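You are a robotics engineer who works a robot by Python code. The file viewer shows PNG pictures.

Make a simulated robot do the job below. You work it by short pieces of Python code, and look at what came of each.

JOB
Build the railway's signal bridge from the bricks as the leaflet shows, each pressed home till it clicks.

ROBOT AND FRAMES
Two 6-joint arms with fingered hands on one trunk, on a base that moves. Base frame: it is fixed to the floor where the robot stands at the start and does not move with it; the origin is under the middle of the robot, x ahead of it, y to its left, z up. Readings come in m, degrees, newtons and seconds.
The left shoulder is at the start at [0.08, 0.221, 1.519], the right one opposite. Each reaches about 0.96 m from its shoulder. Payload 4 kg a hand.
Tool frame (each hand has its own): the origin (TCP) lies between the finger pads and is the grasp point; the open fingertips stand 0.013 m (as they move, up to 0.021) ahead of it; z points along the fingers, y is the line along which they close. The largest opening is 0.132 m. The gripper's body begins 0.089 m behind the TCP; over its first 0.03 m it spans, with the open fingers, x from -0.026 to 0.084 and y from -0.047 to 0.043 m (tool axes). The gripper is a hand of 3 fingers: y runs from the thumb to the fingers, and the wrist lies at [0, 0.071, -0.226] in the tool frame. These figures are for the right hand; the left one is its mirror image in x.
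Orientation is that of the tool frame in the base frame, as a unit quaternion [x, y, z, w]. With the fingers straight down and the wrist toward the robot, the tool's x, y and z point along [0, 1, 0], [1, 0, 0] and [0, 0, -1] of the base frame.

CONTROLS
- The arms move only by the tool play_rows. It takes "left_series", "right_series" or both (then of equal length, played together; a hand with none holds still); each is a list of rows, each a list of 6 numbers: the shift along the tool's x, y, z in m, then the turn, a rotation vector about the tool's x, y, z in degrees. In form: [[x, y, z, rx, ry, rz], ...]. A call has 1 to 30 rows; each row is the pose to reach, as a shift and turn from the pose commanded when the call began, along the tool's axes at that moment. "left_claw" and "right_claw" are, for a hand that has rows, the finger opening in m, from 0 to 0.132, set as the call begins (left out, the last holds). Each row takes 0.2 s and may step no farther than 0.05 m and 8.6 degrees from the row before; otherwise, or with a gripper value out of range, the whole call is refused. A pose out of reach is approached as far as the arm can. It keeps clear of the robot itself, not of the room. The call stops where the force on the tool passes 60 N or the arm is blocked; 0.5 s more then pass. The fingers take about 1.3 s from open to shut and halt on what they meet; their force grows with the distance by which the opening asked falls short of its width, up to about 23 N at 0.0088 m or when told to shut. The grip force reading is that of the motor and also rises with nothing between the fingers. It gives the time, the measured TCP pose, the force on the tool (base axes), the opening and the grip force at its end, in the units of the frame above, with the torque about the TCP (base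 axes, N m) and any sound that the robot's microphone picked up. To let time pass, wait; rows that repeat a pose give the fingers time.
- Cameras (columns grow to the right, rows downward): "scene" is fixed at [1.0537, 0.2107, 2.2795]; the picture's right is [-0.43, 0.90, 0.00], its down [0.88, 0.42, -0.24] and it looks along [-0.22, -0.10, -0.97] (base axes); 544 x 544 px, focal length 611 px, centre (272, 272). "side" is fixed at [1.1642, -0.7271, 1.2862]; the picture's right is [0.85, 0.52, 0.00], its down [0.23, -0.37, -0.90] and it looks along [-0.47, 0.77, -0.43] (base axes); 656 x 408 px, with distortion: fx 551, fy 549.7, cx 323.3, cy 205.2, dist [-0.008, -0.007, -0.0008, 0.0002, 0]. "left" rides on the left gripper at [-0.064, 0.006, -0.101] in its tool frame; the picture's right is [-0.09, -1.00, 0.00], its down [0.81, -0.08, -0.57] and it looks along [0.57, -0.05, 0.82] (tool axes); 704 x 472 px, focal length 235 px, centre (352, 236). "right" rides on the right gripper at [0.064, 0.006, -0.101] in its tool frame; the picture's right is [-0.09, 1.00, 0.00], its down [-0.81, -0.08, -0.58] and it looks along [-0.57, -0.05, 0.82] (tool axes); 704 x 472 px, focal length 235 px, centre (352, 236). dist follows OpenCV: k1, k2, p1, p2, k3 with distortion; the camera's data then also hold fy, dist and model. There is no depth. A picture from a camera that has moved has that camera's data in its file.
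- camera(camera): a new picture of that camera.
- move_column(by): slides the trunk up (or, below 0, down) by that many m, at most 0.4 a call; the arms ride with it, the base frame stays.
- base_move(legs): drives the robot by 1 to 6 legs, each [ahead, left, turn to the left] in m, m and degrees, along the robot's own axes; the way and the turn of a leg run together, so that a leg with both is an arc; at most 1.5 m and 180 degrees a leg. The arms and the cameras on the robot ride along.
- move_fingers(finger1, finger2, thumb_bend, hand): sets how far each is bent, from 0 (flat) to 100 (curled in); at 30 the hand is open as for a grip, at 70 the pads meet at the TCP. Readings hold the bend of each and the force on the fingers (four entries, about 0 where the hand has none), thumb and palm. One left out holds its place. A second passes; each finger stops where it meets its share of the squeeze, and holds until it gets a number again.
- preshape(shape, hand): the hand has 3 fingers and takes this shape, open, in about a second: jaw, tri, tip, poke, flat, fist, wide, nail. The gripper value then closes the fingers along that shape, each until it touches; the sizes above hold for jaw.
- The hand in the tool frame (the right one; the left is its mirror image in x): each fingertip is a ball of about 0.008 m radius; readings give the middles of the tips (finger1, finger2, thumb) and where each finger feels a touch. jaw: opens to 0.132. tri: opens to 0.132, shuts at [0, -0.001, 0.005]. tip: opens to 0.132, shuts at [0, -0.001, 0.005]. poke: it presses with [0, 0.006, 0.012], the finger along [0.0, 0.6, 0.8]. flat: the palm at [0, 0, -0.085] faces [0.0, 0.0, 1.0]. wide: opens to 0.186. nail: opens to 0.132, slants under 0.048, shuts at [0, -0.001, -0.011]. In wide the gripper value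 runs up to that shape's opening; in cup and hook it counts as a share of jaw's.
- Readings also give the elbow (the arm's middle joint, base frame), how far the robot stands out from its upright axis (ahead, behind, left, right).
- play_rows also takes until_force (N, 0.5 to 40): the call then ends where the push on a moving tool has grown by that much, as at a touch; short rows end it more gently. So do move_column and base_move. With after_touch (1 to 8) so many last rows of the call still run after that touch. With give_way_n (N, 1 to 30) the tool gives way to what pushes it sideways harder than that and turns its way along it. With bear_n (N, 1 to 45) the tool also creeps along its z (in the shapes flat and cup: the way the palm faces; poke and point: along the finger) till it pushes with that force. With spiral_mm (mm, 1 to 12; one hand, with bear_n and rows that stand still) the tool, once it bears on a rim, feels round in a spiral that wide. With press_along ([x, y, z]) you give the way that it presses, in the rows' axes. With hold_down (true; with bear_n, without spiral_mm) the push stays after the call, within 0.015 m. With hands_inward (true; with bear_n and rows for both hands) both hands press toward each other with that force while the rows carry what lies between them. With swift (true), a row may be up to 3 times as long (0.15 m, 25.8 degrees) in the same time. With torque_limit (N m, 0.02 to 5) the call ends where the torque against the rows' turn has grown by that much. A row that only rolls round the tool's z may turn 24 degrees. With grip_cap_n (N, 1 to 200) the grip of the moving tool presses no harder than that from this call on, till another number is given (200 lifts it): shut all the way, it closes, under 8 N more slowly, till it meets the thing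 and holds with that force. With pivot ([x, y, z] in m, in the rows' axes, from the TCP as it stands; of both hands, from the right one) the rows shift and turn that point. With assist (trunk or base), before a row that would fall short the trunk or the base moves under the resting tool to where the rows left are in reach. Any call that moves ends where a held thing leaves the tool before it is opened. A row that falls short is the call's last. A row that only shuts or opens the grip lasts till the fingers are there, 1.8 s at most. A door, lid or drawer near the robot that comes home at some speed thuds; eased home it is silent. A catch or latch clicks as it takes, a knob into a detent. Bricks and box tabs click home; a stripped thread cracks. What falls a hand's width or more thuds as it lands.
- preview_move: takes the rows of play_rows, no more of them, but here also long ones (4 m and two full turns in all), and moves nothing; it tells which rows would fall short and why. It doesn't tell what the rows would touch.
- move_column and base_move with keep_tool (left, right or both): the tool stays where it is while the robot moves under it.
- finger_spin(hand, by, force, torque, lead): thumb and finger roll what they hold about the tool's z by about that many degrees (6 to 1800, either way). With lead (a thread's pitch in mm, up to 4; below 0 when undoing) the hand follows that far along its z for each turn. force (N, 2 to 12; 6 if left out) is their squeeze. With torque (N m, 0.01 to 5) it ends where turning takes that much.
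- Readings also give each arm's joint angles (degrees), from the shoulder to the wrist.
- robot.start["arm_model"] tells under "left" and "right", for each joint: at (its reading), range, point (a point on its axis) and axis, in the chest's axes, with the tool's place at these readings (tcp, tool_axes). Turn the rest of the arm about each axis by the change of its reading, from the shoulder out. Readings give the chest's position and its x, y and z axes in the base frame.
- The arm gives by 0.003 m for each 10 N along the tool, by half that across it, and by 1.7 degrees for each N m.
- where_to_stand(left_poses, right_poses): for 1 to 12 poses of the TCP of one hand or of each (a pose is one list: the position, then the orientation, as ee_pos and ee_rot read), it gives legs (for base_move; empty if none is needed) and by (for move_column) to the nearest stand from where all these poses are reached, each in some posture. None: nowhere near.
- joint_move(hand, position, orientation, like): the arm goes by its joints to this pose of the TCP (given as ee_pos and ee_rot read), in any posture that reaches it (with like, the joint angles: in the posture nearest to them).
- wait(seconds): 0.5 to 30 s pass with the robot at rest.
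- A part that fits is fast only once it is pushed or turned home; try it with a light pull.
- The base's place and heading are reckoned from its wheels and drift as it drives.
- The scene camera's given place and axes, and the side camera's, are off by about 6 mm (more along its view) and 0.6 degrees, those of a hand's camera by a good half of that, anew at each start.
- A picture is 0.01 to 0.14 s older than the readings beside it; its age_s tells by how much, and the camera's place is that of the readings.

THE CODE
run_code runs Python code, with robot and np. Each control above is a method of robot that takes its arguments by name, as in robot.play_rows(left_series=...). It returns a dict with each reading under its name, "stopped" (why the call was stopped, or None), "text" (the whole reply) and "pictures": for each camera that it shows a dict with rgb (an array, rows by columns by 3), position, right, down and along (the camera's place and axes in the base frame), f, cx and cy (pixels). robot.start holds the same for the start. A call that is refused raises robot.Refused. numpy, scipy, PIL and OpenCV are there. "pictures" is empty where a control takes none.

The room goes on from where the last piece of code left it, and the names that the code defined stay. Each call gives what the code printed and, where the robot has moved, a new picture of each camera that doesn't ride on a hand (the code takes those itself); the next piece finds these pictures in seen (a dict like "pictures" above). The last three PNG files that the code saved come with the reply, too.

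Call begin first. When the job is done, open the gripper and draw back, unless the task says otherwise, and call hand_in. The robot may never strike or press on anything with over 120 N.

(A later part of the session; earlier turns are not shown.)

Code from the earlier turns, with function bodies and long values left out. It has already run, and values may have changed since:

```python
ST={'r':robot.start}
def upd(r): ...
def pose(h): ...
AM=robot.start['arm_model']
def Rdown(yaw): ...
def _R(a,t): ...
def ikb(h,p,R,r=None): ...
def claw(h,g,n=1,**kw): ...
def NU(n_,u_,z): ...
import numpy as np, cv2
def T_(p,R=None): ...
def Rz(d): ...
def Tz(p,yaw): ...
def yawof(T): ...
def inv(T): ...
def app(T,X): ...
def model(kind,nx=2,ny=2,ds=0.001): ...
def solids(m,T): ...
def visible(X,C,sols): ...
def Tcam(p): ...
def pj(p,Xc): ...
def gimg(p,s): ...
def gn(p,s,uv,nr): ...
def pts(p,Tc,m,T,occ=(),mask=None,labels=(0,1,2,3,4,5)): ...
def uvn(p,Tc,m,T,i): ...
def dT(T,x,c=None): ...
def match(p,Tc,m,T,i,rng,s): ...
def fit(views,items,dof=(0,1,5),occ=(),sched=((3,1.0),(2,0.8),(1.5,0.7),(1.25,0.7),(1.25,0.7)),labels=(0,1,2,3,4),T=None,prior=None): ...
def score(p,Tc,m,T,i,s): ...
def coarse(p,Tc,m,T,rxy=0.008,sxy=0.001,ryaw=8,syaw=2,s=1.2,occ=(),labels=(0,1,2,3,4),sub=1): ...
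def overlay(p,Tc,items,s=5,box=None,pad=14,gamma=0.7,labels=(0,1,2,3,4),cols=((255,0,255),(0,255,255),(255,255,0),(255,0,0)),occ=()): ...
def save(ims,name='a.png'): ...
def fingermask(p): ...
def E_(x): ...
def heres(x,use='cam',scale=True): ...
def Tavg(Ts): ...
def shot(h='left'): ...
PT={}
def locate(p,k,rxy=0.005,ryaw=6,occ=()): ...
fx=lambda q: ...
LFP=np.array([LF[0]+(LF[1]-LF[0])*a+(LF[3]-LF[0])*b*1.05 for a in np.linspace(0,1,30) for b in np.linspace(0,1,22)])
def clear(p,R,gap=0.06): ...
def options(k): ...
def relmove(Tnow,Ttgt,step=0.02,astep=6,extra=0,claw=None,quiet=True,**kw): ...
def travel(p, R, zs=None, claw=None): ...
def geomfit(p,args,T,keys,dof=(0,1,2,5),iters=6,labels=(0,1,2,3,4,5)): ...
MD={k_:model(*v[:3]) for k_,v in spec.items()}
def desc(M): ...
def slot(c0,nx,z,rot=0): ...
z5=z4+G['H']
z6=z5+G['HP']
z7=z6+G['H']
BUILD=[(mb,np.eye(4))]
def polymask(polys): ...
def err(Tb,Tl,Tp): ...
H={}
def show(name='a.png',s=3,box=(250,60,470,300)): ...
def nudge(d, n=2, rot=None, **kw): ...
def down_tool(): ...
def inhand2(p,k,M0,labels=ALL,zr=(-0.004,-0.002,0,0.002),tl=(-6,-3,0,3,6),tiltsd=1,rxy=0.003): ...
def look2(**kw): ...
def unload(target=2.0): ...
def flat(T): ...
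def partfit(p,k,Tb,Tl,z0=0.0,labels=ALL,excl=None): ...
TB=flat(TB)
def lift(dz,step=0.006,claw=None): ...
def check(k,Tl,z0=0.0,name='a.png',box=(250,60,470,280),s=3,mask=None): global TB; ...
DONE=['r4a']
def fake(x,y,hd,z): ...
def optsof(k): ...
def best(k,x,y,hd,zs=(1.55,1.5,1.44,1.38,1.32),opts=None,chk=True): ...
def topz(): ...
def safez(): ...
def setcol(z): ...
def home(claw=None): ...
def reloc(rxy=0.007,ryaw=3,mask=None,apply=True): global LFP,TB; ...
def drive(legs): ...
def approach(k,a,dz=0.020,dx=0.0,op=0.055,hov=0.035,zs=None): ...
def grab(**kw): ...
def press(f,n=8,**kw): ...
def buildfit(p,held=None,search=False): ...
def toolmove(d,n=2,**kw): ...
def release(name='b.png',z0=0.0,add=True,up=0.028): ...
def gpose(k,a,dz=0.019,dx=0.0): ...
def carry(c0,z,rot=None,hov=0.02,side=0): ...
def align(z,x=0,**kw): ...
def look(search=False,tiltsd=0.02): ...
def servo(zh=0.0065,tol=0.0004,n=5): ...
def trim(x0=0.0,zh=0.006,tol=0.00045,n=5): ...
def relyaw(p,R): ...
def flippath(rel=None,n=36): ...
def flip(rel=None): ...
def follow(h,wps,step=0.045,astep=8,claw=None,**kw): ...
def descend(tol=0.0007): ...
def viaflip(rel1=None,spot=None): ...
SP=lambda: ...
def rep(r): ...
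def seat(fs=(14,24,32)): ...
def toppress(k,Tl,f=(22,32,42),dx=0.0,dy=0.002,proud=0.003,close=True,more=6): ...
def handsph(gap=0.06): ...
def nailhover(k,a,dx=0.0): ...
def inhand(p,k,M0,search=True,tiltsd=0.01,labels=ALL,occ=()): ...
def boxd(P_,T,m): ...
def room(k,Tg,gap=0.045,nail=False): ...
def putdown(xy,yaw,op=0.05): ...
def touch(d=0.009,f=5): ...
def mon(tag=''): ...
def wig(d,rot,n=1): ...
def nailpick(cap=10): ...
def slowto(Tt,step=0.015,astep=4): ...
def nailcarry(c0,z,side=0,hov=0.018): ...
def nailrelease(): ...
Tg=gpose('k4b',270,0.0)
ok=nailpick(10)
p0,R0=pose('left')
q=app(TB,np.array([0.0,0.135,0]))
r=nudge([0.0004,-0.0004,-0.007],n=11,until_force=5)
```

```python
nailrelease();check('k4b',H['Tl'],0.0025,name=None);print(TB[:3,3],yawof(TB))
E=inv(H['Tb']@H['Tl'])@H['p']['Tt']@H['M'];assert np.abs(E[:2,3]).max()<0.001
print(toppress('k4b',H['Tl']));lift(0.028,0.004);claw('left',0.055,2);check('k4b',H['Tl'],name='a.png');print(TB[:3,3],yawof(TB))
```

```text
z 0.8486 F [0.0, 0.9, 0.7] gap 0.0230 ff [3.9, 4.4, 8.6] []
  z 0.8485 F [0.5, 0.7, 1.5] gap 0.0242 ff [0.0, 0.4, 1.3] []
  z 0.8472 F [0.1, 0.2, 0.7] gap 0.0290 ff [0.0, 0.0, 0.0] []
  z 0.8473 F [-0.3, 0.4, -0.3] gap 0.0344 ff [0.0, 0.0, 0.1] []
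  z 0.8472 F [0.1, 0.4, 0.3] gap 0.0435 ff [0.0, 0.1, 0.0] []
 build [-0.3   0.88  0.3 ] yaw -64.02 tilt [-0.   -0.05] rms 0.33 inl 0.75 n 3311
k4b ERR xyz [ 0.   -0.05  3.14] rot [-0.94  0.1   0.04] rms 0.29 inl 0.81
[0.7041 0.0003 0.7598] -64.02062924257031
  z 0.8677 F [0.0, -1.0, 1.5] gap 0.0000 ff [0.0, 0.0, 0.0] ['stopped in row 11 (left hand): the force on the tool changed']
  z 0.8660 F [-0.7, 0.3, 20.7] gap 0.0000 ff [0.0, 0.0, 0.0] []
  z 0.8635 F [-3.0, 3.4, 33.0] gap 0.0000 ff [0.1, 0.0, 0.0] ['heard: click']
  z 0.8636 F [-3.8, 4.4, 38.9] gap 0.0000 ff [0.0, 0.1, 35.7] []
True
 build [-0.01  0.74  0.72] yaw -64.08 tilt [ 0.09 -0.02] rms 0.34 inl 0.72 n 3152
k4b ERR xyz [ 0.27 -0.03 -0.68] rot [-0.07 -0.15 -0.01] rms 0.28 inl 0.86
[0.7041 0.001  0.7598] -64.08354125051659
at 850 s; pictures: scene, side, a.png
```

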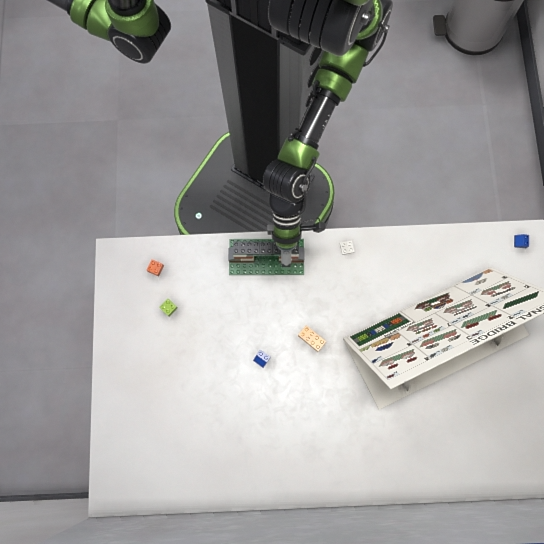

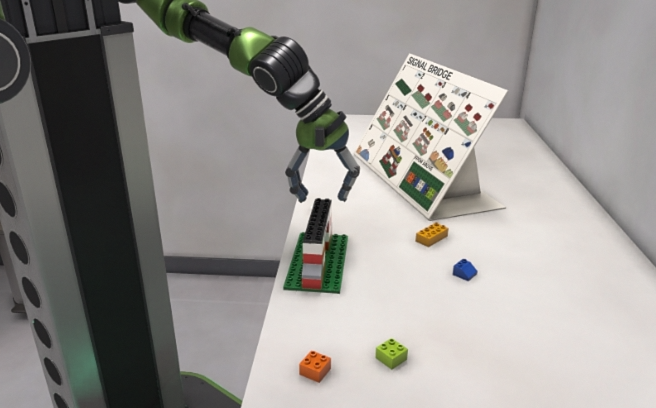

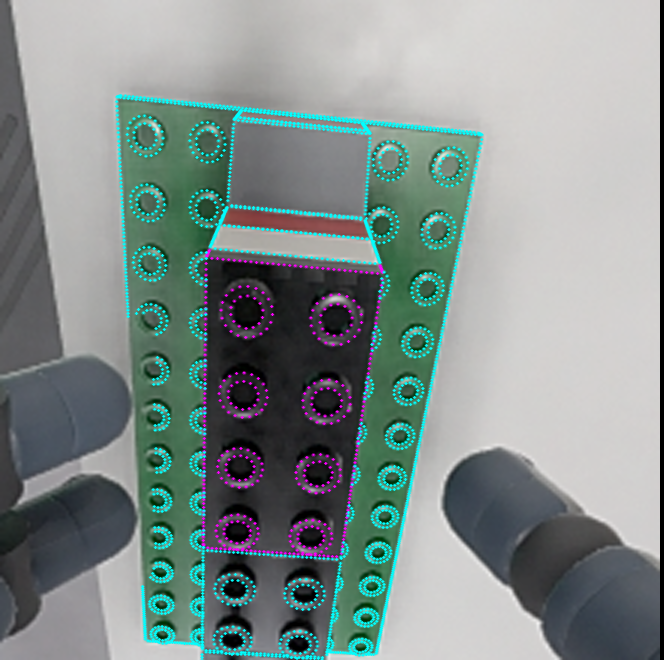

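```python
BUILD.append((MD['k4b'],H['Tl']));DONE.append('k4b')
lift(0.012,0.012);setcol(1.51)
for k_,a in (('orange',180),('lime',180),('yellow',270)):
    Tg=gpose(k_,a);print(k_,room(k_,Tg,0.055),[int(ikb('left',Tg[:3,3]+[0,0,h],Tg[:3,:3])[1]) for h in (0,0.035,0.13)],clear(Tg[:3,3],Tg[:3,:3]))
approach('orange',180,dz=0.0195)
assert H['inl']>0.7
descend();grab();carry(1,z6);servo(n=0);print(trim(-0.0001,tol=0.0005,n=6));show('b.png',s=3,box=(270,110,450,290))
```

```text
column 1.5135 None
orange {} [49, 45, 36] 0.4295212356951492
lime {'orange': 29} [33, 27, 13] 0.388823466856596
yellow {} [11, 5, -10] 0.061039465121058026
t=855.6 stop=None pos=[ 0.8547 -0.2376  0.8159] F=[0.3, -0.5, 0.3] gap=0.055 gf=0.1 J=[-37.4, -1.4, 0.0, 81.7, -31.5, -52.0, -126.6] {}
orange moved [ 1.6 -2.3 -0.2] 6.2 rms 0.24 inl 0.89
inhand xyz [-0.06 -1.52 20.54] rot [ 0.09 -0.32 -0.09] rms 0.27 inl 0.86
inhand xyz [-0.2  -0.99 20.2 ] rot [ 0.11 -0.26 -0.17] rms 0.26 inl 0.88
inhand xyz [-0.2  -0.02 18.95] rot [ 0.14 -0.21 -0.09] rms 0.26 inl 0.86
F [-0.6, 0.6, 0.7]
gap 0.0281 [11.8, 11.8, 0.0, 0.0, 23.6, 0.1] [0.4, 0.6, -0.8] [[-0.0119, 0.017, 0.0043], [0.0117, 0.0173, 0.0047], [0.0003, -0.0156, 0.0032]]
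inhand xyz [-0.01  1.03 17.78] rot [ 2.46 -0.48  0.12] rms 0.27 inl 0.84
t=866.6 stop=None pos=[0.6767 0.0598 0.9076] F=[-0.3, -0.2, -0.3] gap=0.0279 gf=22.9 J=[14.0, -45.7, 0.0, 126.7, -17.1, -43.7, -153.3] {}
E [-0.87 -0.58 41.92] [2.1 0.7 0.1] | xyz [-0.73  0.62 17.11] rot [ 2.1  -0.62  0.12] 0.26 0.85 | build inl  0.72 n 2624 F [-0.3, -0.2, -0.3]
E [-0.99 -0.48 41.75] [2.  0.7 0.1] | xyz [-0.72  0.65 17.12] rot [ 2.01 -0.6   0.15] 0.26 0.84 | build inl  0.73 n 2628 F [-0.1, -0.3, 0.0]
E [-0.86 -0.44 41.7 ] [2.  0.7 0.1] | xyz [-0.72  0.65 17.12] rot [ 1.99 -0.6   0.15] 0.25 0.85 | build inl  0.72 n 2628 F [0.6, -0.1, -0.5]
E [-0.9  -0.27 41.7 ] [2.  0.7 0.1] | xyz [-0.72  0.66 17.13] rot [ 1.99 -0.61  0.16] 0.26 0.84 | build inl  0.71 n 2627 F [0.0, 0.0, -0.2]
E [-0.87 -0.3  41.76] [2.  0.7 0.1] | xyz [-0.72  0.66 17.12] rot [ 1.98 -0.61  0.15] 0.26 0.84 | build inl  0.72 n 2626 F [-0.9, -0.4, 0.2]
E [-0.88 -0.3  41.7 ] [2.  0.7 0.1] | xyz [-0.72  0.66 17.12] rot [ 1.99 -0.62  0.15] 0.26 0.85 | build inl  0.72 n 2628 F [0.4, 0.1, 0.4]
E [-0.9  -0.3  41.73] [2.  0.7 0.1] | xyz [-0.71  0.66 17.13] rot [ 1.99 -0.62  0.16] 0.26 0.84 | build inl  0.71 n 2627 F [-0.3, 0.5, 0.0]
E [-0.88 -0.33 41.7 ] [2.  0.7 0.1] | xyz [-0.72  0.66 17.12] rot [ 1.98 -0.62  0.16] 0.26 0.84 | build inl  0.72 n 2627 F [0.3, -0.3, 0.3]
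False
at 869 s; pictures: scene, side, a.png, b.png
```

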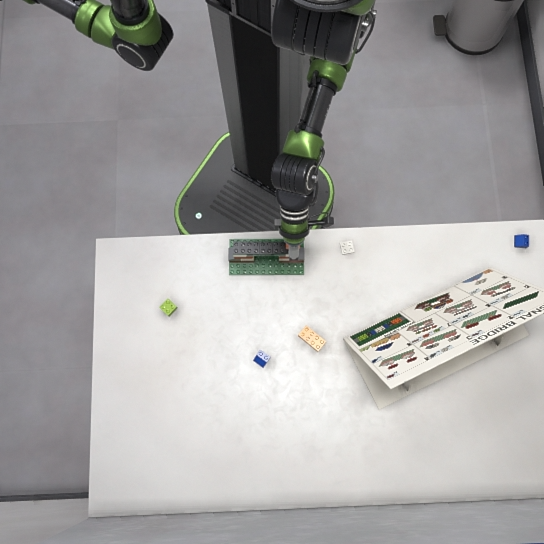

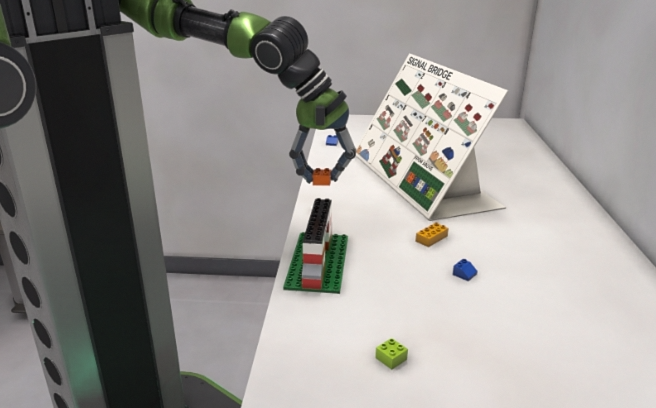

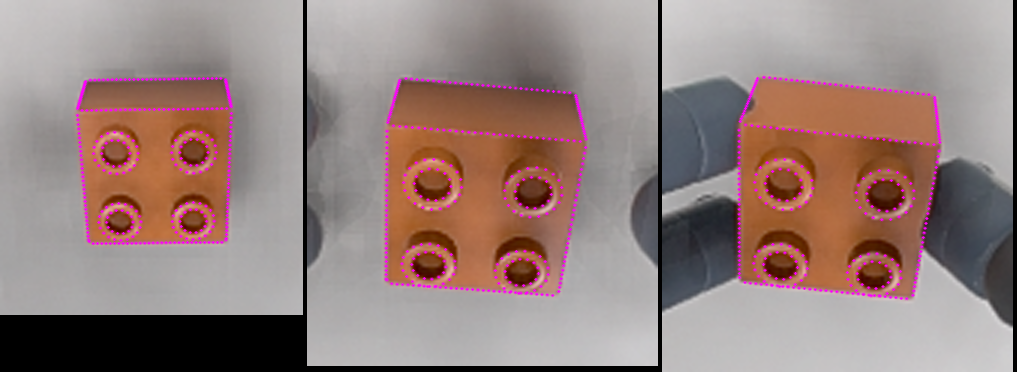

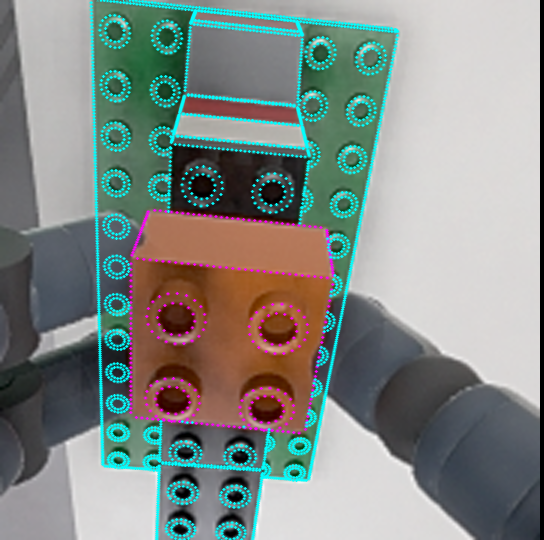

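```python
print(ST['r']['text'])
```

```text
time_s: 868.7
left_ee_pos: [0.6766, 0.0598, 0.9077]
left_ee_rot: [0.848, -0.53, -0.001, -0.001]
left_ft_force: [0.3, -0.3, 0.3]
left_wrist_torque: [0.02, 0.02, 0.02]
left_finger_gap: 0.0279
left_gripper_force: 22.5
left_shape: jaw
left_bend: [62.0, 62.0, 62.0]
left_finger forces: [11.0, 10.9, 0.1, 0.1, 22.0, 0.0]
left_fingertips: [[-0.0114, 0.0214, 0.0052], [0.0125, 0.0218, 0.0051], [-0.0001, -0.021, 0.0033]]
left_touch: [[-0.0123, 0.0153, 0.0052], [0.0119, 0.0149, 0.005], [0.0004, -0.015, 0.0027]]
left_joint angles: [14.0, -45.7, 0.0, 126.7, -17.2, -43.8, -153.2]
left_elbow: [0.2857, -0.0184, 1.2237]
left hand out of reach, approached as far as the arm can: row 1 (row 1: the arm would meet the robot's body; short by 0.006 m and 0.0 degrees)
right_ee_pos: [0.4602, -0.9472, 1.0435]
right_ee_rot: [0.765, -0.008, -0.007, 0.644]
right_ft_force: [0.1, -0.8, -0.1]
right_wrist_torque: [-0.02, -0.02, 0.02]
right_finger_gap: 0.132
right_gripper_force: 0.0
right_shape: jaw
right_bend: [30.0, 30.0, 30.0]
right_finger forces: [0.1, 0.0, 0.0, 0.0, 0.0, 0.0]
right_fingertips: [[0.0113, 0.074, 0.0053], [-0.0119, 0.0744, 0.0051], [-0.0002, -0.0752, 0.0039]]
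right_joint angles: [85.7, -10.4, 0.0, 109.1, 0.6, -58.5, -1.0]
right_elbow: [0.4759, -0.3942, 1.1386]
left joints allow a turn about the tool's z of: [0.0, -100.0]
trunk travel left (down, up): [-0.763, 0.077]
robot x, y, heading: [0.4196, -0.1965, -6.3]
stands out: [0.29, 0.29, 0.357, 0.771]
chest position: [0.4198, -0.1949, 1.5131]
chest axes: [[0.994, -0.1098, 0.0], [0.1098, 0.994, 0.0006], [0.0, -0.0006, 1.0]]
at 869 s; pictures: none, as the robot has not moved
```

```python
def upd(r):
    if 'left_ee_pos' in r: ST['r']=r
    for l in r['text'].split('\n'):
        if 'out of reach' in l: print('!!',l);raise RuntimeError('short')
    return r
lift(0.02,0.01)
x,y,hd=ST['r']['robot x, y, heading'];tg=NU(0.327,-0.295,0);d=Rz(-(hd+18))@(tg-np.array([x,y,0]));print(d)
drive([[0,0,18],[float(d[0]),float(d[1]),0]])
carry(1,z6,hov=0.03)
D=flat(H['Tb'])@inv(TB);TB=flat(H['Tb']);print(D[:2,3],yawof(D))
for k_ in PT:PT[k_]=D@PT[k_]
LFP=app(D,LFP)
servo(n=0);print(trim(-0.0001,tol=0.0005,n=6));show('b.png',s=3,box=(270,110,450,290))
```

```text
[0.0169 0.069  0.    ]
drive None [0.4212, -0.124, 11.7] [0.588, 0.1963, 0.9289]
t=874.2 stop=None pos=[0.6799 0.0584 0.8957] F=[-0.1, 0.3, 0.4] gap=0.0276 gf=23.3 J=[-36.4, -30.8, 0.0, 119.0, -31.5, -64.9, -121.1] {}
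E [ 3.12  1.87 29.16] [-0.9 -0.2  0.2] | xyz [-0.82 -0.03 17.27] rot [ 0.88 -0.61  0.03] 0.26 0.86 | build inl  0.73 n 2659 F [-0.1, 0.3, 0.4]
[-0.0001 -0.0003] 0.19178970391075706
E [-1.75 -1.53  8.1 ] [-0.8 -0.2 -0.4] | xyz [-0.83  0.09 17.3 ] rot [ 0.53 -0.65  0.18] 0.24 0.88 | build inl  0.75 n 2795 F [0.2, 0.2, 0.4]
E [-1.43  0.13  7.5 ] [-0.2  0.3  0.2] | xyz [-0.82  0.07 17.28] rot [ 0.62 -0.6   0.09] 0.24 0.87 | build inl  0.75 n 2778 F [0.3, -0.1, 0.1]
E [-0.65  0.04  7.26] [-0.2  0.3  0.2] | xyz [-0.85  0.05 17.23] rot [ 0.66 -0.61  0.02] 0.25 0.88 | build inl  0.74 n 2778 F [0.2, 0.1, 0.4]
E [-0.11  0.33  6.02] [-0.1  0.3  0.2] | xyz [-0.84  0.04 17.26] rot [ 0.69 -0.62  0.03] 0.24 0.88 | build inl  0.74 n 2766 F [-0.6, -1.0, 0.1]
True
at 878 s; hardest press of base, trunk or arm so far: 45 N; pictures: scene, side, b.png
```

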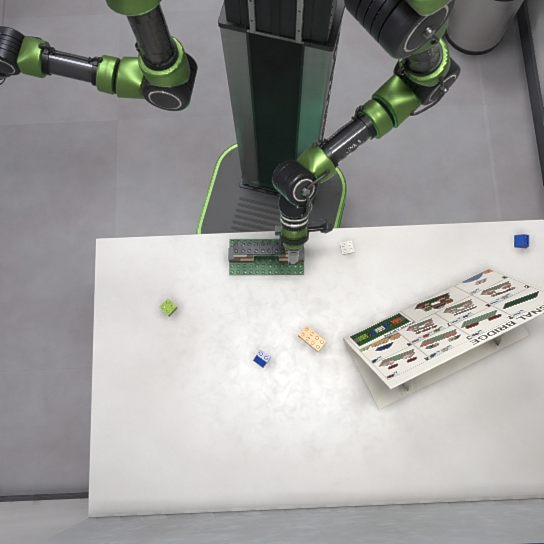

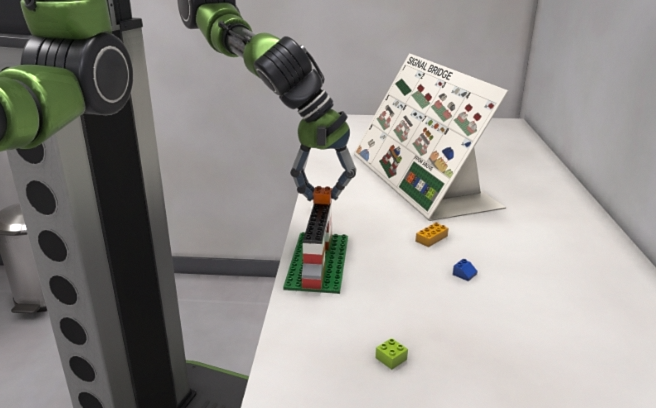

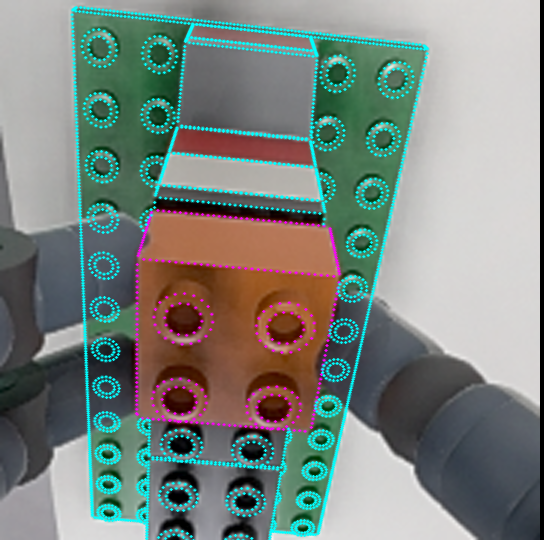

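```python
def elbow(q):
    M=AM['left'];e=np.array(M['point'][3])
    for i in (1,0): c=np.array(M['point'][i]);e=c+_R(M['axis'][i],q[i]-M['at'][i])@(e-c)
    return e
print(elbow([14,-45.7]),elbow(ST['r']['left_joint angles']))
_ikb=ikb
def ikb(h,p,R,r=None):
    q,m=_ikb(h,p,R,r)
    if q is not None and h=='left':
        e=elbow(q)
        if e[0]<0.06 and e[1]<0.205: m=min(m,-50)
    return q,m
ok=seat((14,22,28));print(ok)
if ok: release()
for k_,a in (('lime',180),('lime',0),('yellow',270),('yellow',90),('blueA',270),('blueA',90),('blueB',90),('blueB',270),('wp',180),('wp',270)):
    Tg=gpose(k_,a);print(k_,a,np.round(relyaw(Tg[:3,3],Tg[:3,:3])[0]),room(k_,Tg,0.055),[[int(ikb('left',Tg[:3,3]+[0,0,h],Tg[:3,:3],fake(*ST['r']['robot x, y, heading'],z))[1]) for h in (0,0.035,0.15)] for z in (1.44,1.5,1.56)],round(clear(Tg[:3,3],Tg[:3,:3]),3))
```

```text
[-0.1594  0.1623 -0.2896] [-0.0507  0.3181 -0.3417]
  z 0.8696 F [-0.1, -0.5, 2.6] gap 0.0275 ff [11.5, 11.8, 23.0] ['stopped in row 8 (left hand): the force on the tool changed ']
E [-0.28 -0.05  3.32] [-0.   0.3  0.1] | xyz [-0.66  0.05 17.25] rot [ 0.83 -0.55  0.1 ] 0.23 0.86 | build inl  0.74 n 2774 F [-0.1, -0.5, 2.6]
  z 0.8645 F [-2.3, 0.3, 12.9] gap 0.0279 ff [13.0, 12.8, 24.4] ['heard: click']
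E [-0.1  -0.    0.08] [0.2 0.1 0.2] | xyz [-0.59  0.1  16.66] rot [ 0.91 -0.49  0.04] 0.26 0.85 | build inl  0.76 n 2786 F [-2.3, 0.3, 12.9]
True
unloaded [ 0.03 -0.35  0.75]
 build [-0.93  0.24 -0.05] yaw -63.92 tilt [-0.02 -0.09] rms 0.32 inl 0.73 n 3621
orange ERR xyz [0.07 0.33 0.66] rot [ 0.07 -0.26  0.31] rms 0.23 inl 0.90
lime 180 -78.0 {} [[23, 23, 6], [-99, -99, 14], [-99, -99, 24]] 0.389
lime 0 102.0 {} [[40, 33, 18], [-99, 30, 26], [-99, -99, 34]] 0.372
yellow 270 -26.0 {} [[-3, -10, -27], [8, 0, -18], [-99, 14, -9]] 0.061
yellow 90 154.0 {} [[32, 29, 22], [38, 35, 25], [48, 42, 30]] 0.03
blueA 270 -99.0 {} [[32, 27, 13], [40, 36, 20], [-99, 26, 28]] 0.163
blueA 90 81.0 {} [[23, 17, 2], [28, 27, 10], [-99, -99, 18]] 0.127
blueB 90 -78.0 {} [[20, 14, 0], [28, 24, 7], [-99, 24, 15]] 0.039
blueB 270 102.0 {} [[11, 11, 11], [11, 11, 11], [-99, 11, 11]] 0.049
wp 180 -166.0 {} [[-50, -50, -50], [27, -50, -50], [32, 29, -50]] 0.152
wp 270 -76.0 {'build': 39} [[10, 5, -9], [18, 13, -1], [26, 21, 6]] 0.196
at 890 s; hardest press of base, trunk or arm so far: 45 N; pictures: scene, side, b.png
```

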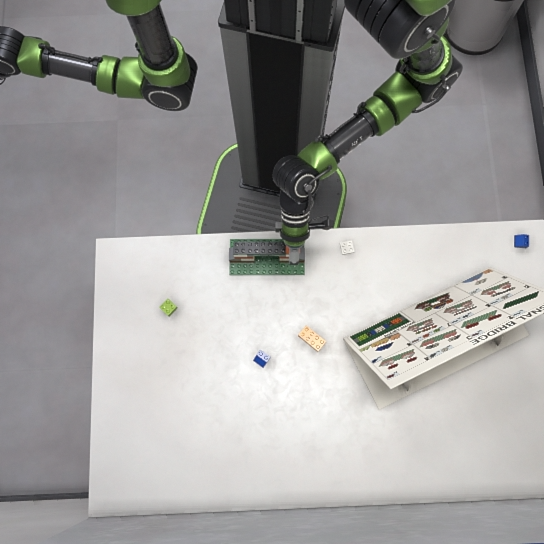

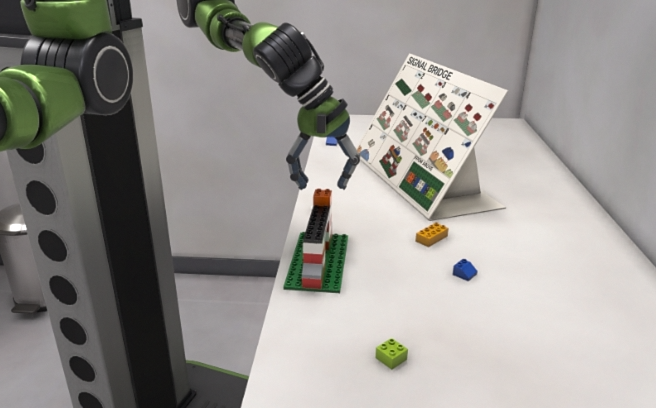

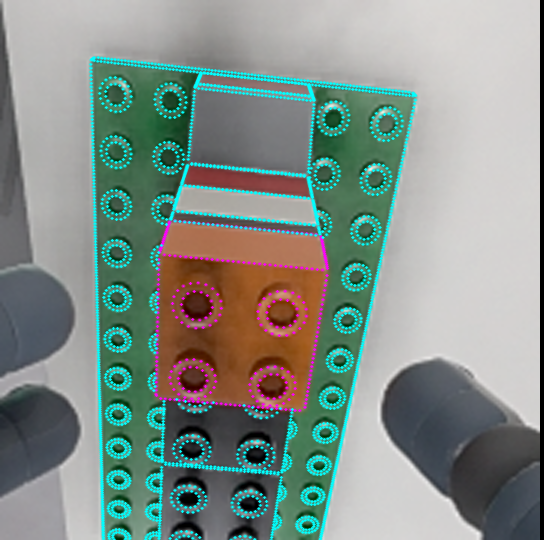

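```python
travel(NU(0.72,-0.40,safez()),Rdown(-135))
setcol(1.445)
approach('lime',180,dz=0.0195)
assert H['inl']>0.7
descend();grab();travel(NU(0.72,-0.42,safez()),Rdown(-135),zs=safez());setcol(1.51)
carry(9,z6);servo(n=0);print(trim(-0.0001,tol=0.0005,n=6));show('b.png',s=3,box=(270,110,450,290))
```

```text
t=891.7 stop=None pos=[ 0.8216 -0.0504  0.9237] F=[0.0, 1.1, 0.4] gap=0.0557 gf=0.1 J=[-45.1, -0.8, 0.0, 99.1, -39.0, -88.8, -104.1] {}
column 1.4458 None
t=895.7 stop=None pos=[ 0.9298 -0.1598  0.8162] F=[-0.2, 0.1, -0.1] gap=0.0557 gf=0.0 J=[-48.2, 32.8, 0.0, 44.9, -37.3, -92.1, -67.5] {}
lime moved [ 0.1 -0.5  0.2] 0.5 rms 0.24 inl 0.93
inhand xyz [ 0.4  -0.55 19.65] rot [ 0.1   0.25 -0.04] rms 0.25 inl 0.90
F [-0.7, -0.2, 0.4]
gap 0.0293 [10.9, 10.8, 0.0, 0.0, 21.7, 0.0] [-0.4, -0.1, -0.4] [[-0.012, 0.0157, 0.0055], [0.0121, 0.0155, 0.0055], [0.0009, -0.0155, 0.0025]]
inhand xyz [ 0.16  0.42 18.64] rot [2.38 0.27 0.05] rms 0.26 inl 0.83
t=903.0 stop=None pos=[ 0.8326 -0.0685  0.9232] F=[-0.4, 0.1, -0.8] gap=0.0288 gf=22.9 J=[-46.5, 3.3, 0.0, 105.6, -39.6, -97.9, -109.7] {}
column 1.5061 None
t=906.1 stop=None pos=[ 0.7326 -0.0529  0.8902] F=[0.3, -0.5, -0.1] gap=0.0288 gf=23.7 J=[-52.4, -13.9, 0.0, 107.6, -35.3, -79.5, -111.0] {}
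E [-1.8   0.61 21.91] [-0.2  0.7  0.4] | xyz [-0.05  0.24 18.4 ] rot [ 2.01  0.03 -0.01] 0.28 0.82 | build inl  0.73 n 2106 F [0.3, -0.5, -0.1]
E [ 1.33 -0.24  7.56] [-0.5 -0.2  0. ] | xyz [-0.03  0.07 18.3 ] rot [ 1.5   0.12 -0.1 ] 0.27 0.84 | build inl  0.73 n 1816 F [-0.6, 0.4, -0.2]
E [-0.32 -0.03  5.69] [-0.2 -0.5 -0. ] | xyz [ 0.01  0.03 18.34] rot [ 1.59  0.13 -0.06] 0.27 0.83 | build inl  0.76 n 1820 F [0.2, 0.1, -0.2]
True
at 908 s; hardest press of base, trunk or arm so far: 45 N; pictures: scene, side, a.png, b.png
```

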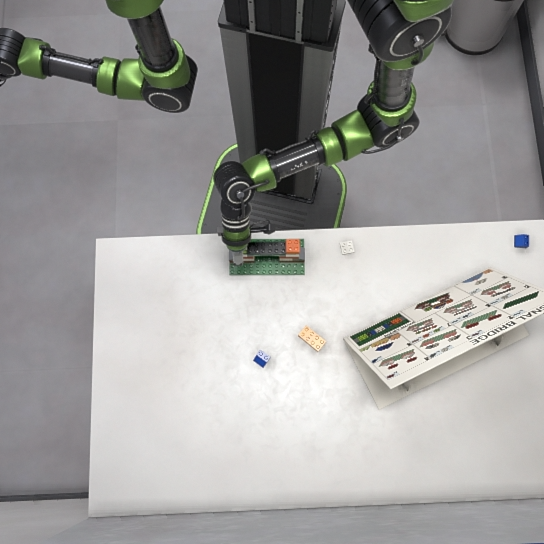

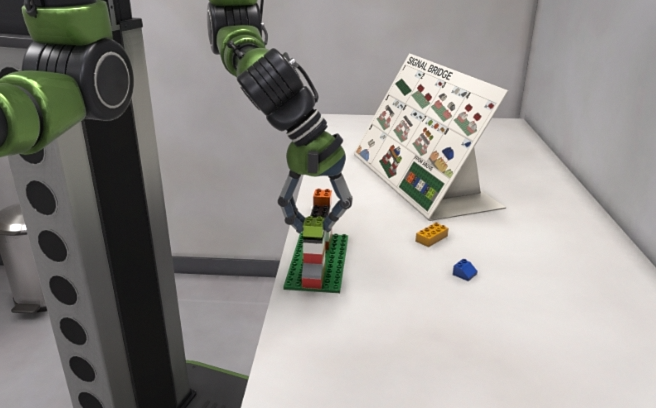

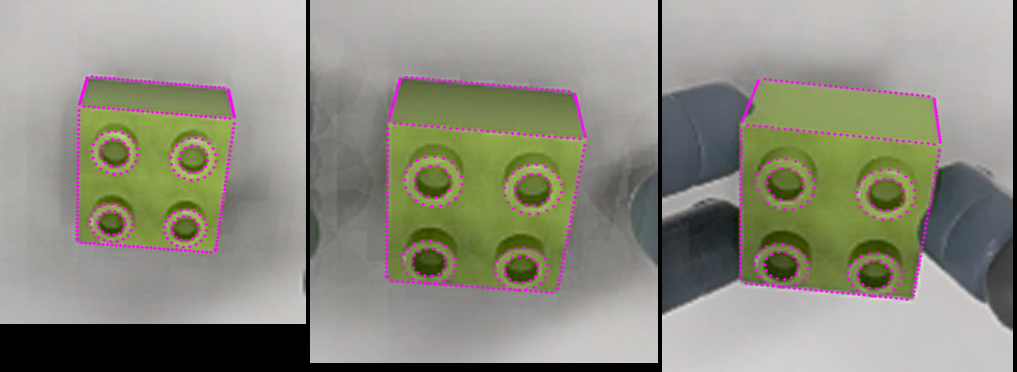

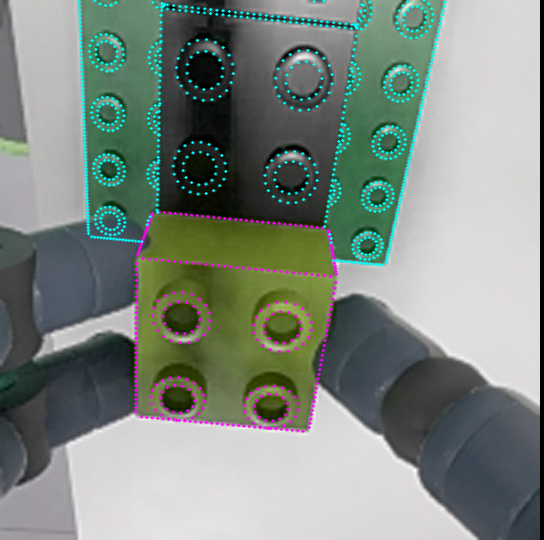

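```python
ok=seat((14,22,28));print(ok);assert ok
release()
lift(0.015,0.015);setcol(1.54)
Tg=gpose('yellow',270);print([int(ikb('left',Tg[:3,3]+[0,0,h],Tg[:3,:3])[1]) for h in (0,0.015,0.035)])
via=app(TB,np.array([-0.05,0.185,0.055]))
travel(via,Rdown(-85),zs=safez())
approach('yellow',270,dz=0.0195,hov=0.032,zs=0.812)
```

```text
z 0.8704 F [-0.3, 0.3, 1.3] gap 0.0296 ff [11.7, 11.4, 22.4] ['stopped in row 9 (left hand): the force on the tool changed ']
E [-0.   -0.03  3.03] [-0.4 -0.2 -0.1] | xyz [-0.1   0.01 18.08] rot [ 1.4  -0.17 -0.09] 0.26 0.81 | build inl  0.76 n 1746 F [-0.3, 0.3, 1.3]
  z 0.8662 F [-0.5, 1.9, 12.4] gap 0.0302 ff [12.6, 11.8, 24.2] ['heard: click']
E [ 0.   -0.16  0.02] [-0.3 -0.3 -0.1] | xyz [-0.26 -0.3  17.29] rot [ 1.24 -0.22 -0.05] 0.29 0.82 | build inl  0.77 n 1714 F [-0.5, 1.9, 12.4]
True
unloaded [0.34 0.07 1.1 ]
 build [0.47 1.73 0.44] yaw -64.00 tilt [-0.12 -0.02] rms 0.33 inl 0.73 n 2072
lime ERR xyz [-0.05  0.   -0.38] rot [ 0.06 -0.04  0.06] rms 0.25 inl 0.87
column 1.537 None
[18, 13, 8]
t=925.9 stop=None pos=[0.8497 0.1301 0.8175] F=[-0.1, 0.1, 0.1] gap=0.0559 gf=0.0 J=[-18.6, 6.6, 0.0, 68.2, -39.1, -85.6, -71.0] {}
t=928.3 stop=None pos=[0.8425 0.1954 0.8104] F=[0.1, -1.0, -0.2] gap=0.0559 gf=0.0 J=[-3.1, 17.9, 0.0, 51.6, -15.1, -106.5, -21.8] {}
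yellow moved [ 2.1  0.9 -0.4] 0.7 rms 0.23 inl 0.88
at 928 s; hardest press of base, trunk or arm so far: 45 N; pictures: scene, side, b.png, a.png
```

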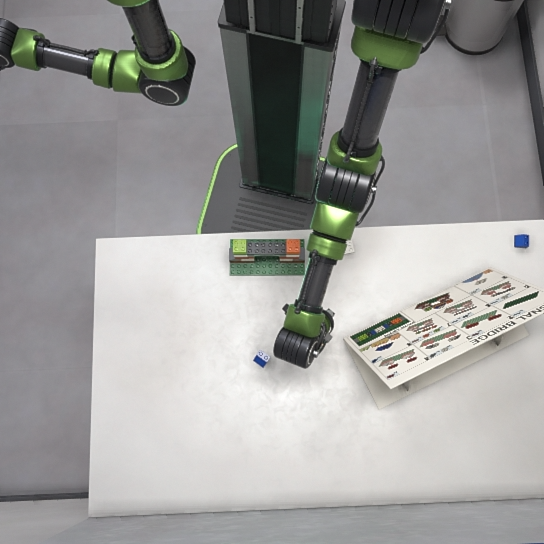

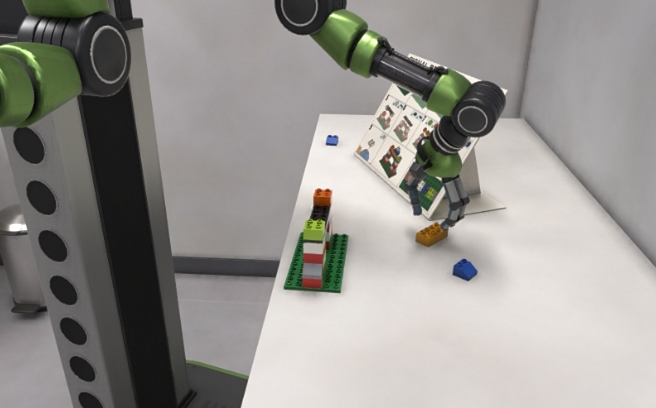

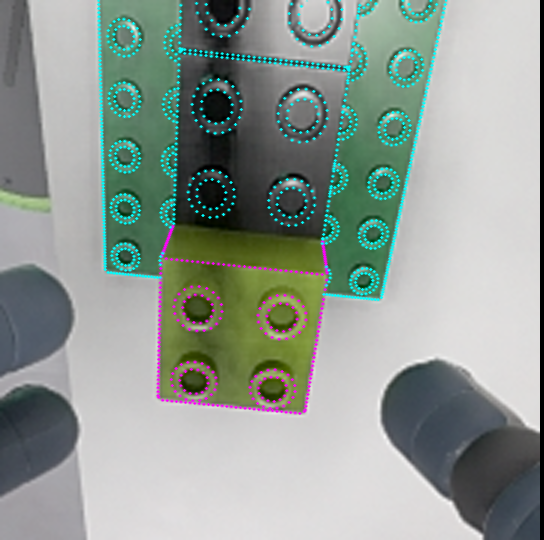

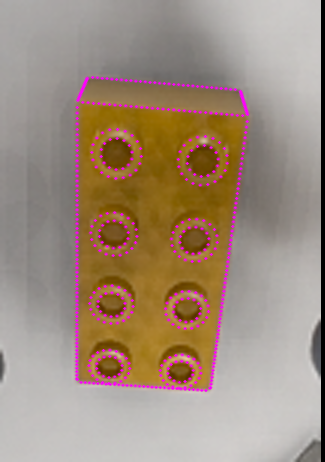

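```python
descend();grab()
travel(via,Rdown(-95),zs=0.815)
carry(4,z6,hov=0.03);servo(n=0);print(trim(-0.0001,tol=0.0005,n=6));show('b.png',s=3,box=(260,60,460,300))
```

```text
inhand xyz [ 0.54 -1.   21.28] rot [-0.02  0.21  0.22] rms 0.24 inl 0.88
inhand xyz [-0.53  0.59 20.65] rot [-0.04  0.25  0.2 ] rms 0.24 inl 0.89
inhand xyz [-0.89 -0.02 18.84] rot [-0.06  0.25  0.22] rms 0.24 inl 0.87
inhand xyz [-0.07 -0.05 18.68] rot [-0.05  0.25  0.22] rms 0.24 inl 0.89
F [0.3, -0.4, 0.5]
gap 0.031 [10.0, 10.3, 0.0, 0.0, 20.3, 0.1] [-0.2, -0.5, -0.2] [[-0.0123, 0.0155, 0.0048], [0.0106, 0.0147, 0.0043], [0.0009, -0.0164, 0.0023]]
inhand xyz [ 0.56 -0.66 17.88] rot [ 2.15  0.17 -0.63] rms 0.24 inl 0.88
t=939.4 stop=None pos=[0.8486 0.1329 0.8161] F=[1.1, 0.1, 0.9] gap=0.031 gf=23.3 J=[-18.7, 5.0, 0.0, 69.3, -40.8, -79.5, -78.0] {}
t=942.5 stop=None pos=[0.703  0.0041 0.8953] F=[0.5, 0.4, -2.1] gap=0.0306 gf=23.5 J=[-46.1, -22.6, 0.0, 109.7, -34.3, -69.4, -113.3] {}
E [-0.06 -0.12 30.04] [-0.9 -0.2 -0.2] | xyz [ 0.32 -0.89 17.36] rot [ 1.26  0.14 -0.8 ] 0.26 0.88 | build inl  0.72 n 1867 F [0.5, 0.4, -2.1]
E [-0.36 -0.16  9.9 ] [-0.6 -0.1 -0.1] | xyz [ 0.42 -0.84 17.34] rot [ 1.11  0.39 -0.78] 0.26 0.90 | build inl  0.77 n 1764 F [-0.3, 0.3, 0.3]
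True
at 944 s; hardest press of base, trunk or arm so far: 45 N; pictures: scene, side, a.png, b.png
```

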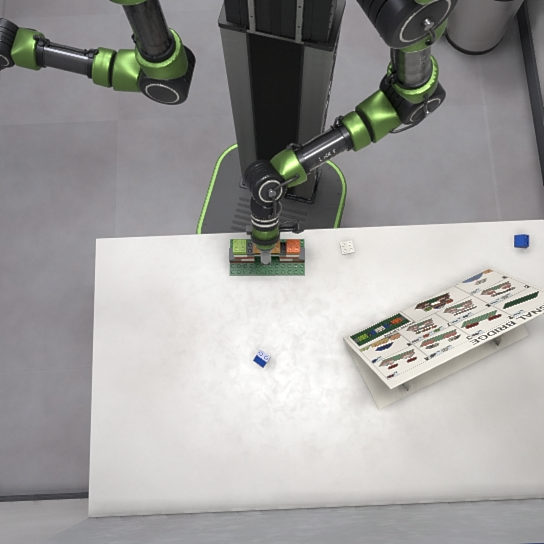

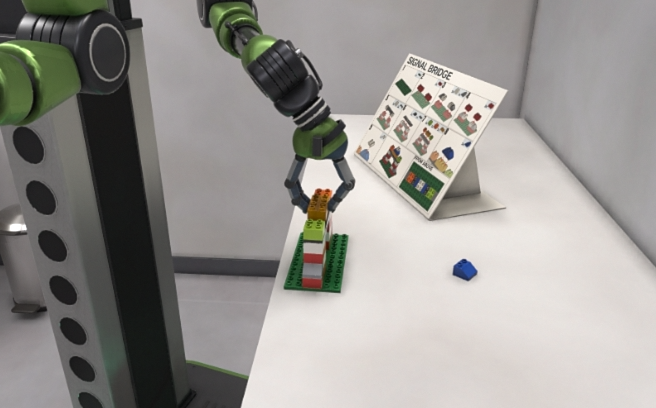

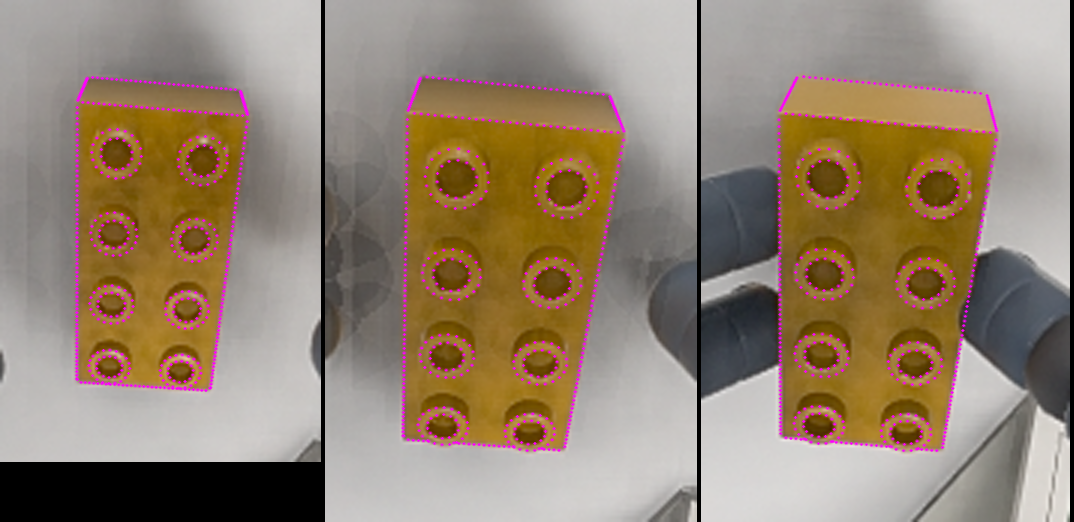

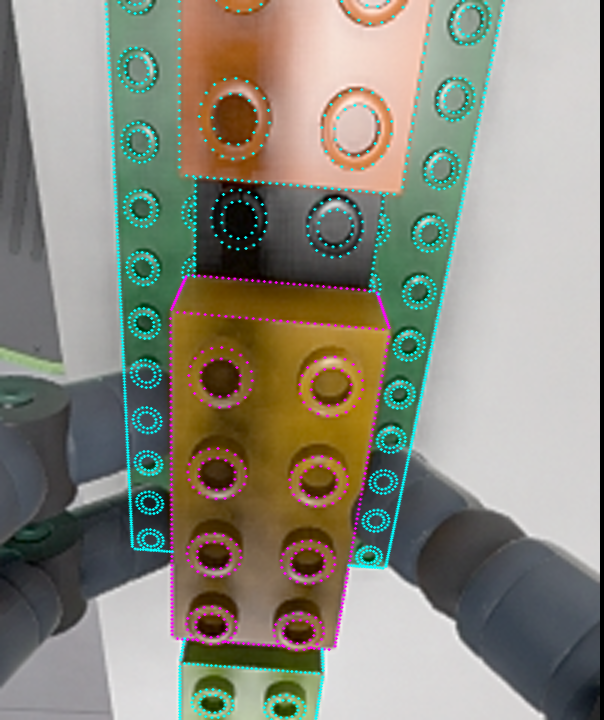

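```python
nudge([0.0002,0.0001,-0.0035],n=4);look();print(trim(-0.0001,tol=0.0005,n=4))
ok=seat((16,26,31));print(ok)
if ok: release()
```

```text
E [-0.91  0.07  5.84] [-0.6 -0.2 -0.2] | xyz [ 0.49 -0.86 17.39] rot [ 1.12  0.49 -0.76] 0.26 0.89 | build inl  0.77 n 1757 F [0.7, 1.1, -0.7]
E [-0.43  0.14  5.83] [-0.5 -0.2 -0.1] | xyz [ 0.46 -0.88 17.37] rot [ 1.18  0.46 -0.77] 0.26 0.88 | build inl  0.77 n 1758 F [-0.5, 0.8, -0.5]
True
  z 0.8700 F [0.1, -0.7, 1.1] gap 0.0307 ff [10.1, 11.5, 21.2] ['stopped in row 9 (left hand): the force on the tool changed ']
E [-0.06 -0.06  3.35] [-0.4 -0.3 -0. ] | xyz [ 0.51 -0.95 17.23] rot [ 1.21  0.52 -0.78] 0.26 0.89 | build inl  0.79 n 1756 F [0.1, -0.7, 1.1]
  z 0.8687 F [-0.6, 2.4, 15.8] gap 0.0311 ff [10.8, 12.3, 23.5] []
E [-0.05 -0.03  2.92] [-0.6 -0.  -0. ] | xyz [ 0.27 -0.89 16.14] rot [ 0.78  0.12 -0.75] 0.26 0.90 | build inl  0.78 n 1744 F [-0.6, 2.4, 15.8]
  z 0.8645 F [-0.7, 1.9, 24.7] gap 0.0324 ff [12.3, 12.2, 24.8] ['heard: click']
E [-0.12 -0.1   0.07] [-0.2 -0.1 -0.1] | xyz [ 0.27 -0.11 15.35] rot [ 1.17  0.08 -0.7 ] 0.25 0.91 | build inl  0.78 n 1733 F [-0.7, 1.9, 24.7]
True
unloaded [0.64 0.12 3.21]
 build [-0.5   0.06  0.4 ] yaw -64.15 tilt [-0.02 -0.08] rms 0.32 inl 0.74 n 2490
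yellow ERR xyz [-0.23  0.08  0.26] rot [ 0.07 -0.25 -0.02] rms 0.25 inl 0.89
at 960 s; hardest press of base, trunk or arm so far: 45 N; pictures: scene, side, b.png
```

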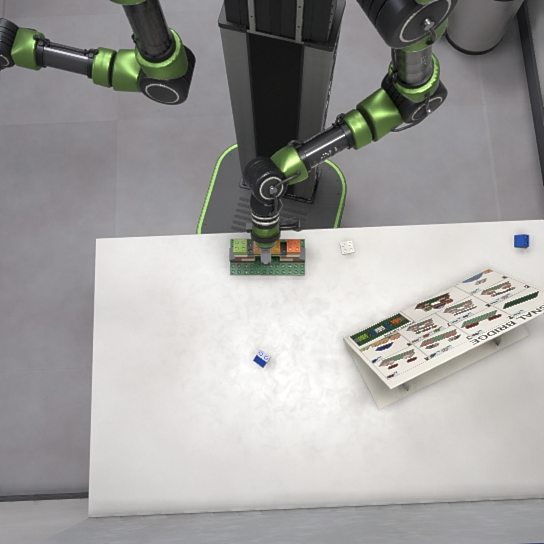

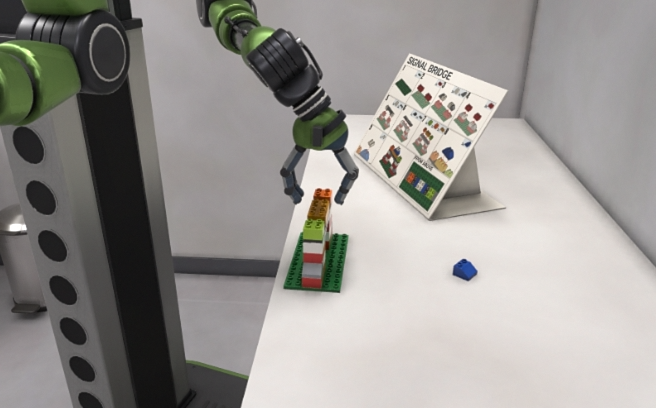

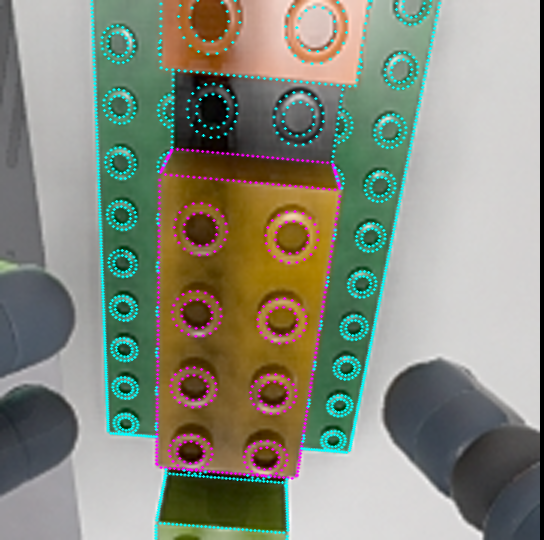

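```python
lift(0.02,0.02);setcol(1.50)
approach('blueA',270,dz=0.016,dx=-0.002,op=0.05)
assert H['inl']>0.7
descend();grab()
travel(app(TB,np.array([0.01,0.12,0]))*[1,1,0]+[0,0,safez()],Rdown(-135),zs=safez());setcol(1.54)
carry(6,z7,hov=0.022);servo(n=0);print(trim(-0.0001,tol=0.0005,n=6));show('b.png',s=3,box=(270,110,450,290))
```

```text
column 1.5023 None
t=965.0 stop=None pos=[0.9424 0.1081 0.8124] F=[-0.7, -1.0, -0.3] gap=0.0494 gf=0.0 J=[-20.2, 18.4, 0.0, 57.5, -41.1, -78.7, -81.3] {}
blueA moved [-0.3 -0.1 -0.1] 0.0 rms 0.24 inl 0.90
inhand xyz [ 1.96 -0.34 16.64] rot [-0.22 -0.02  0.36] rms 0.26 inl 0.90
F [0.2, 0.3, 0.0]
gap 0.0268 [12.1, 12.4, 0.1, 0.0, 24.4, 0.0] [0.1, 0.2, 0.4] [[-0.0126, 0.0177, 0.0049], [0.011, 0.0181, 0.0054], [-0.0001, -0.0147, 0.0036]]
inhand xyz [ 1.35  2.07 14.84] rot [2.53 0.21 0.05] rms 0.25 inl 0.82
t=972.5 stop=None pos=[0.8169 0.0489 0.9219] F=[-1.1, -0.5, -0.5] gap=0.0269 gf=22.4 J=[-31.0, -8.1, 0.0, 108.3, -35.4, -81.9, -116.5] {}
column 1.5369 None
t=975.1 stop=None pos=[ 0.7125 -0.0076  0.9029] F=[0.1, 0.1, 0.0] gap=0.026 gf=22.9 J=[-47.3, -20.4, 0.0, 110.1, -34.3, -73.1, -113.3] {}
E [-0.26  0.57 21.27] [-0.8  0.5 -0.2] | xyz [ 1.26  1.47 14.84] rot [1.64 0.12 0.21] 0.30 0.76 | build inl  0.73 n 2364 F [0.1, 0.1, 0.0]
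E [-0.59 -0.42  9.76] [-0.7 -0.3 -0. ] | xyz [ 1.29  1.57 14.78] rot [1.3  0.28 0.21] 0.31 0.75 | build inl  0.75 n 2122 F [0.1, -0.1, -0.8]
True
at 976 s; hardest press of base, trunk or arm so far: 45 N; pictures: scene, side, a.png, b.png
```

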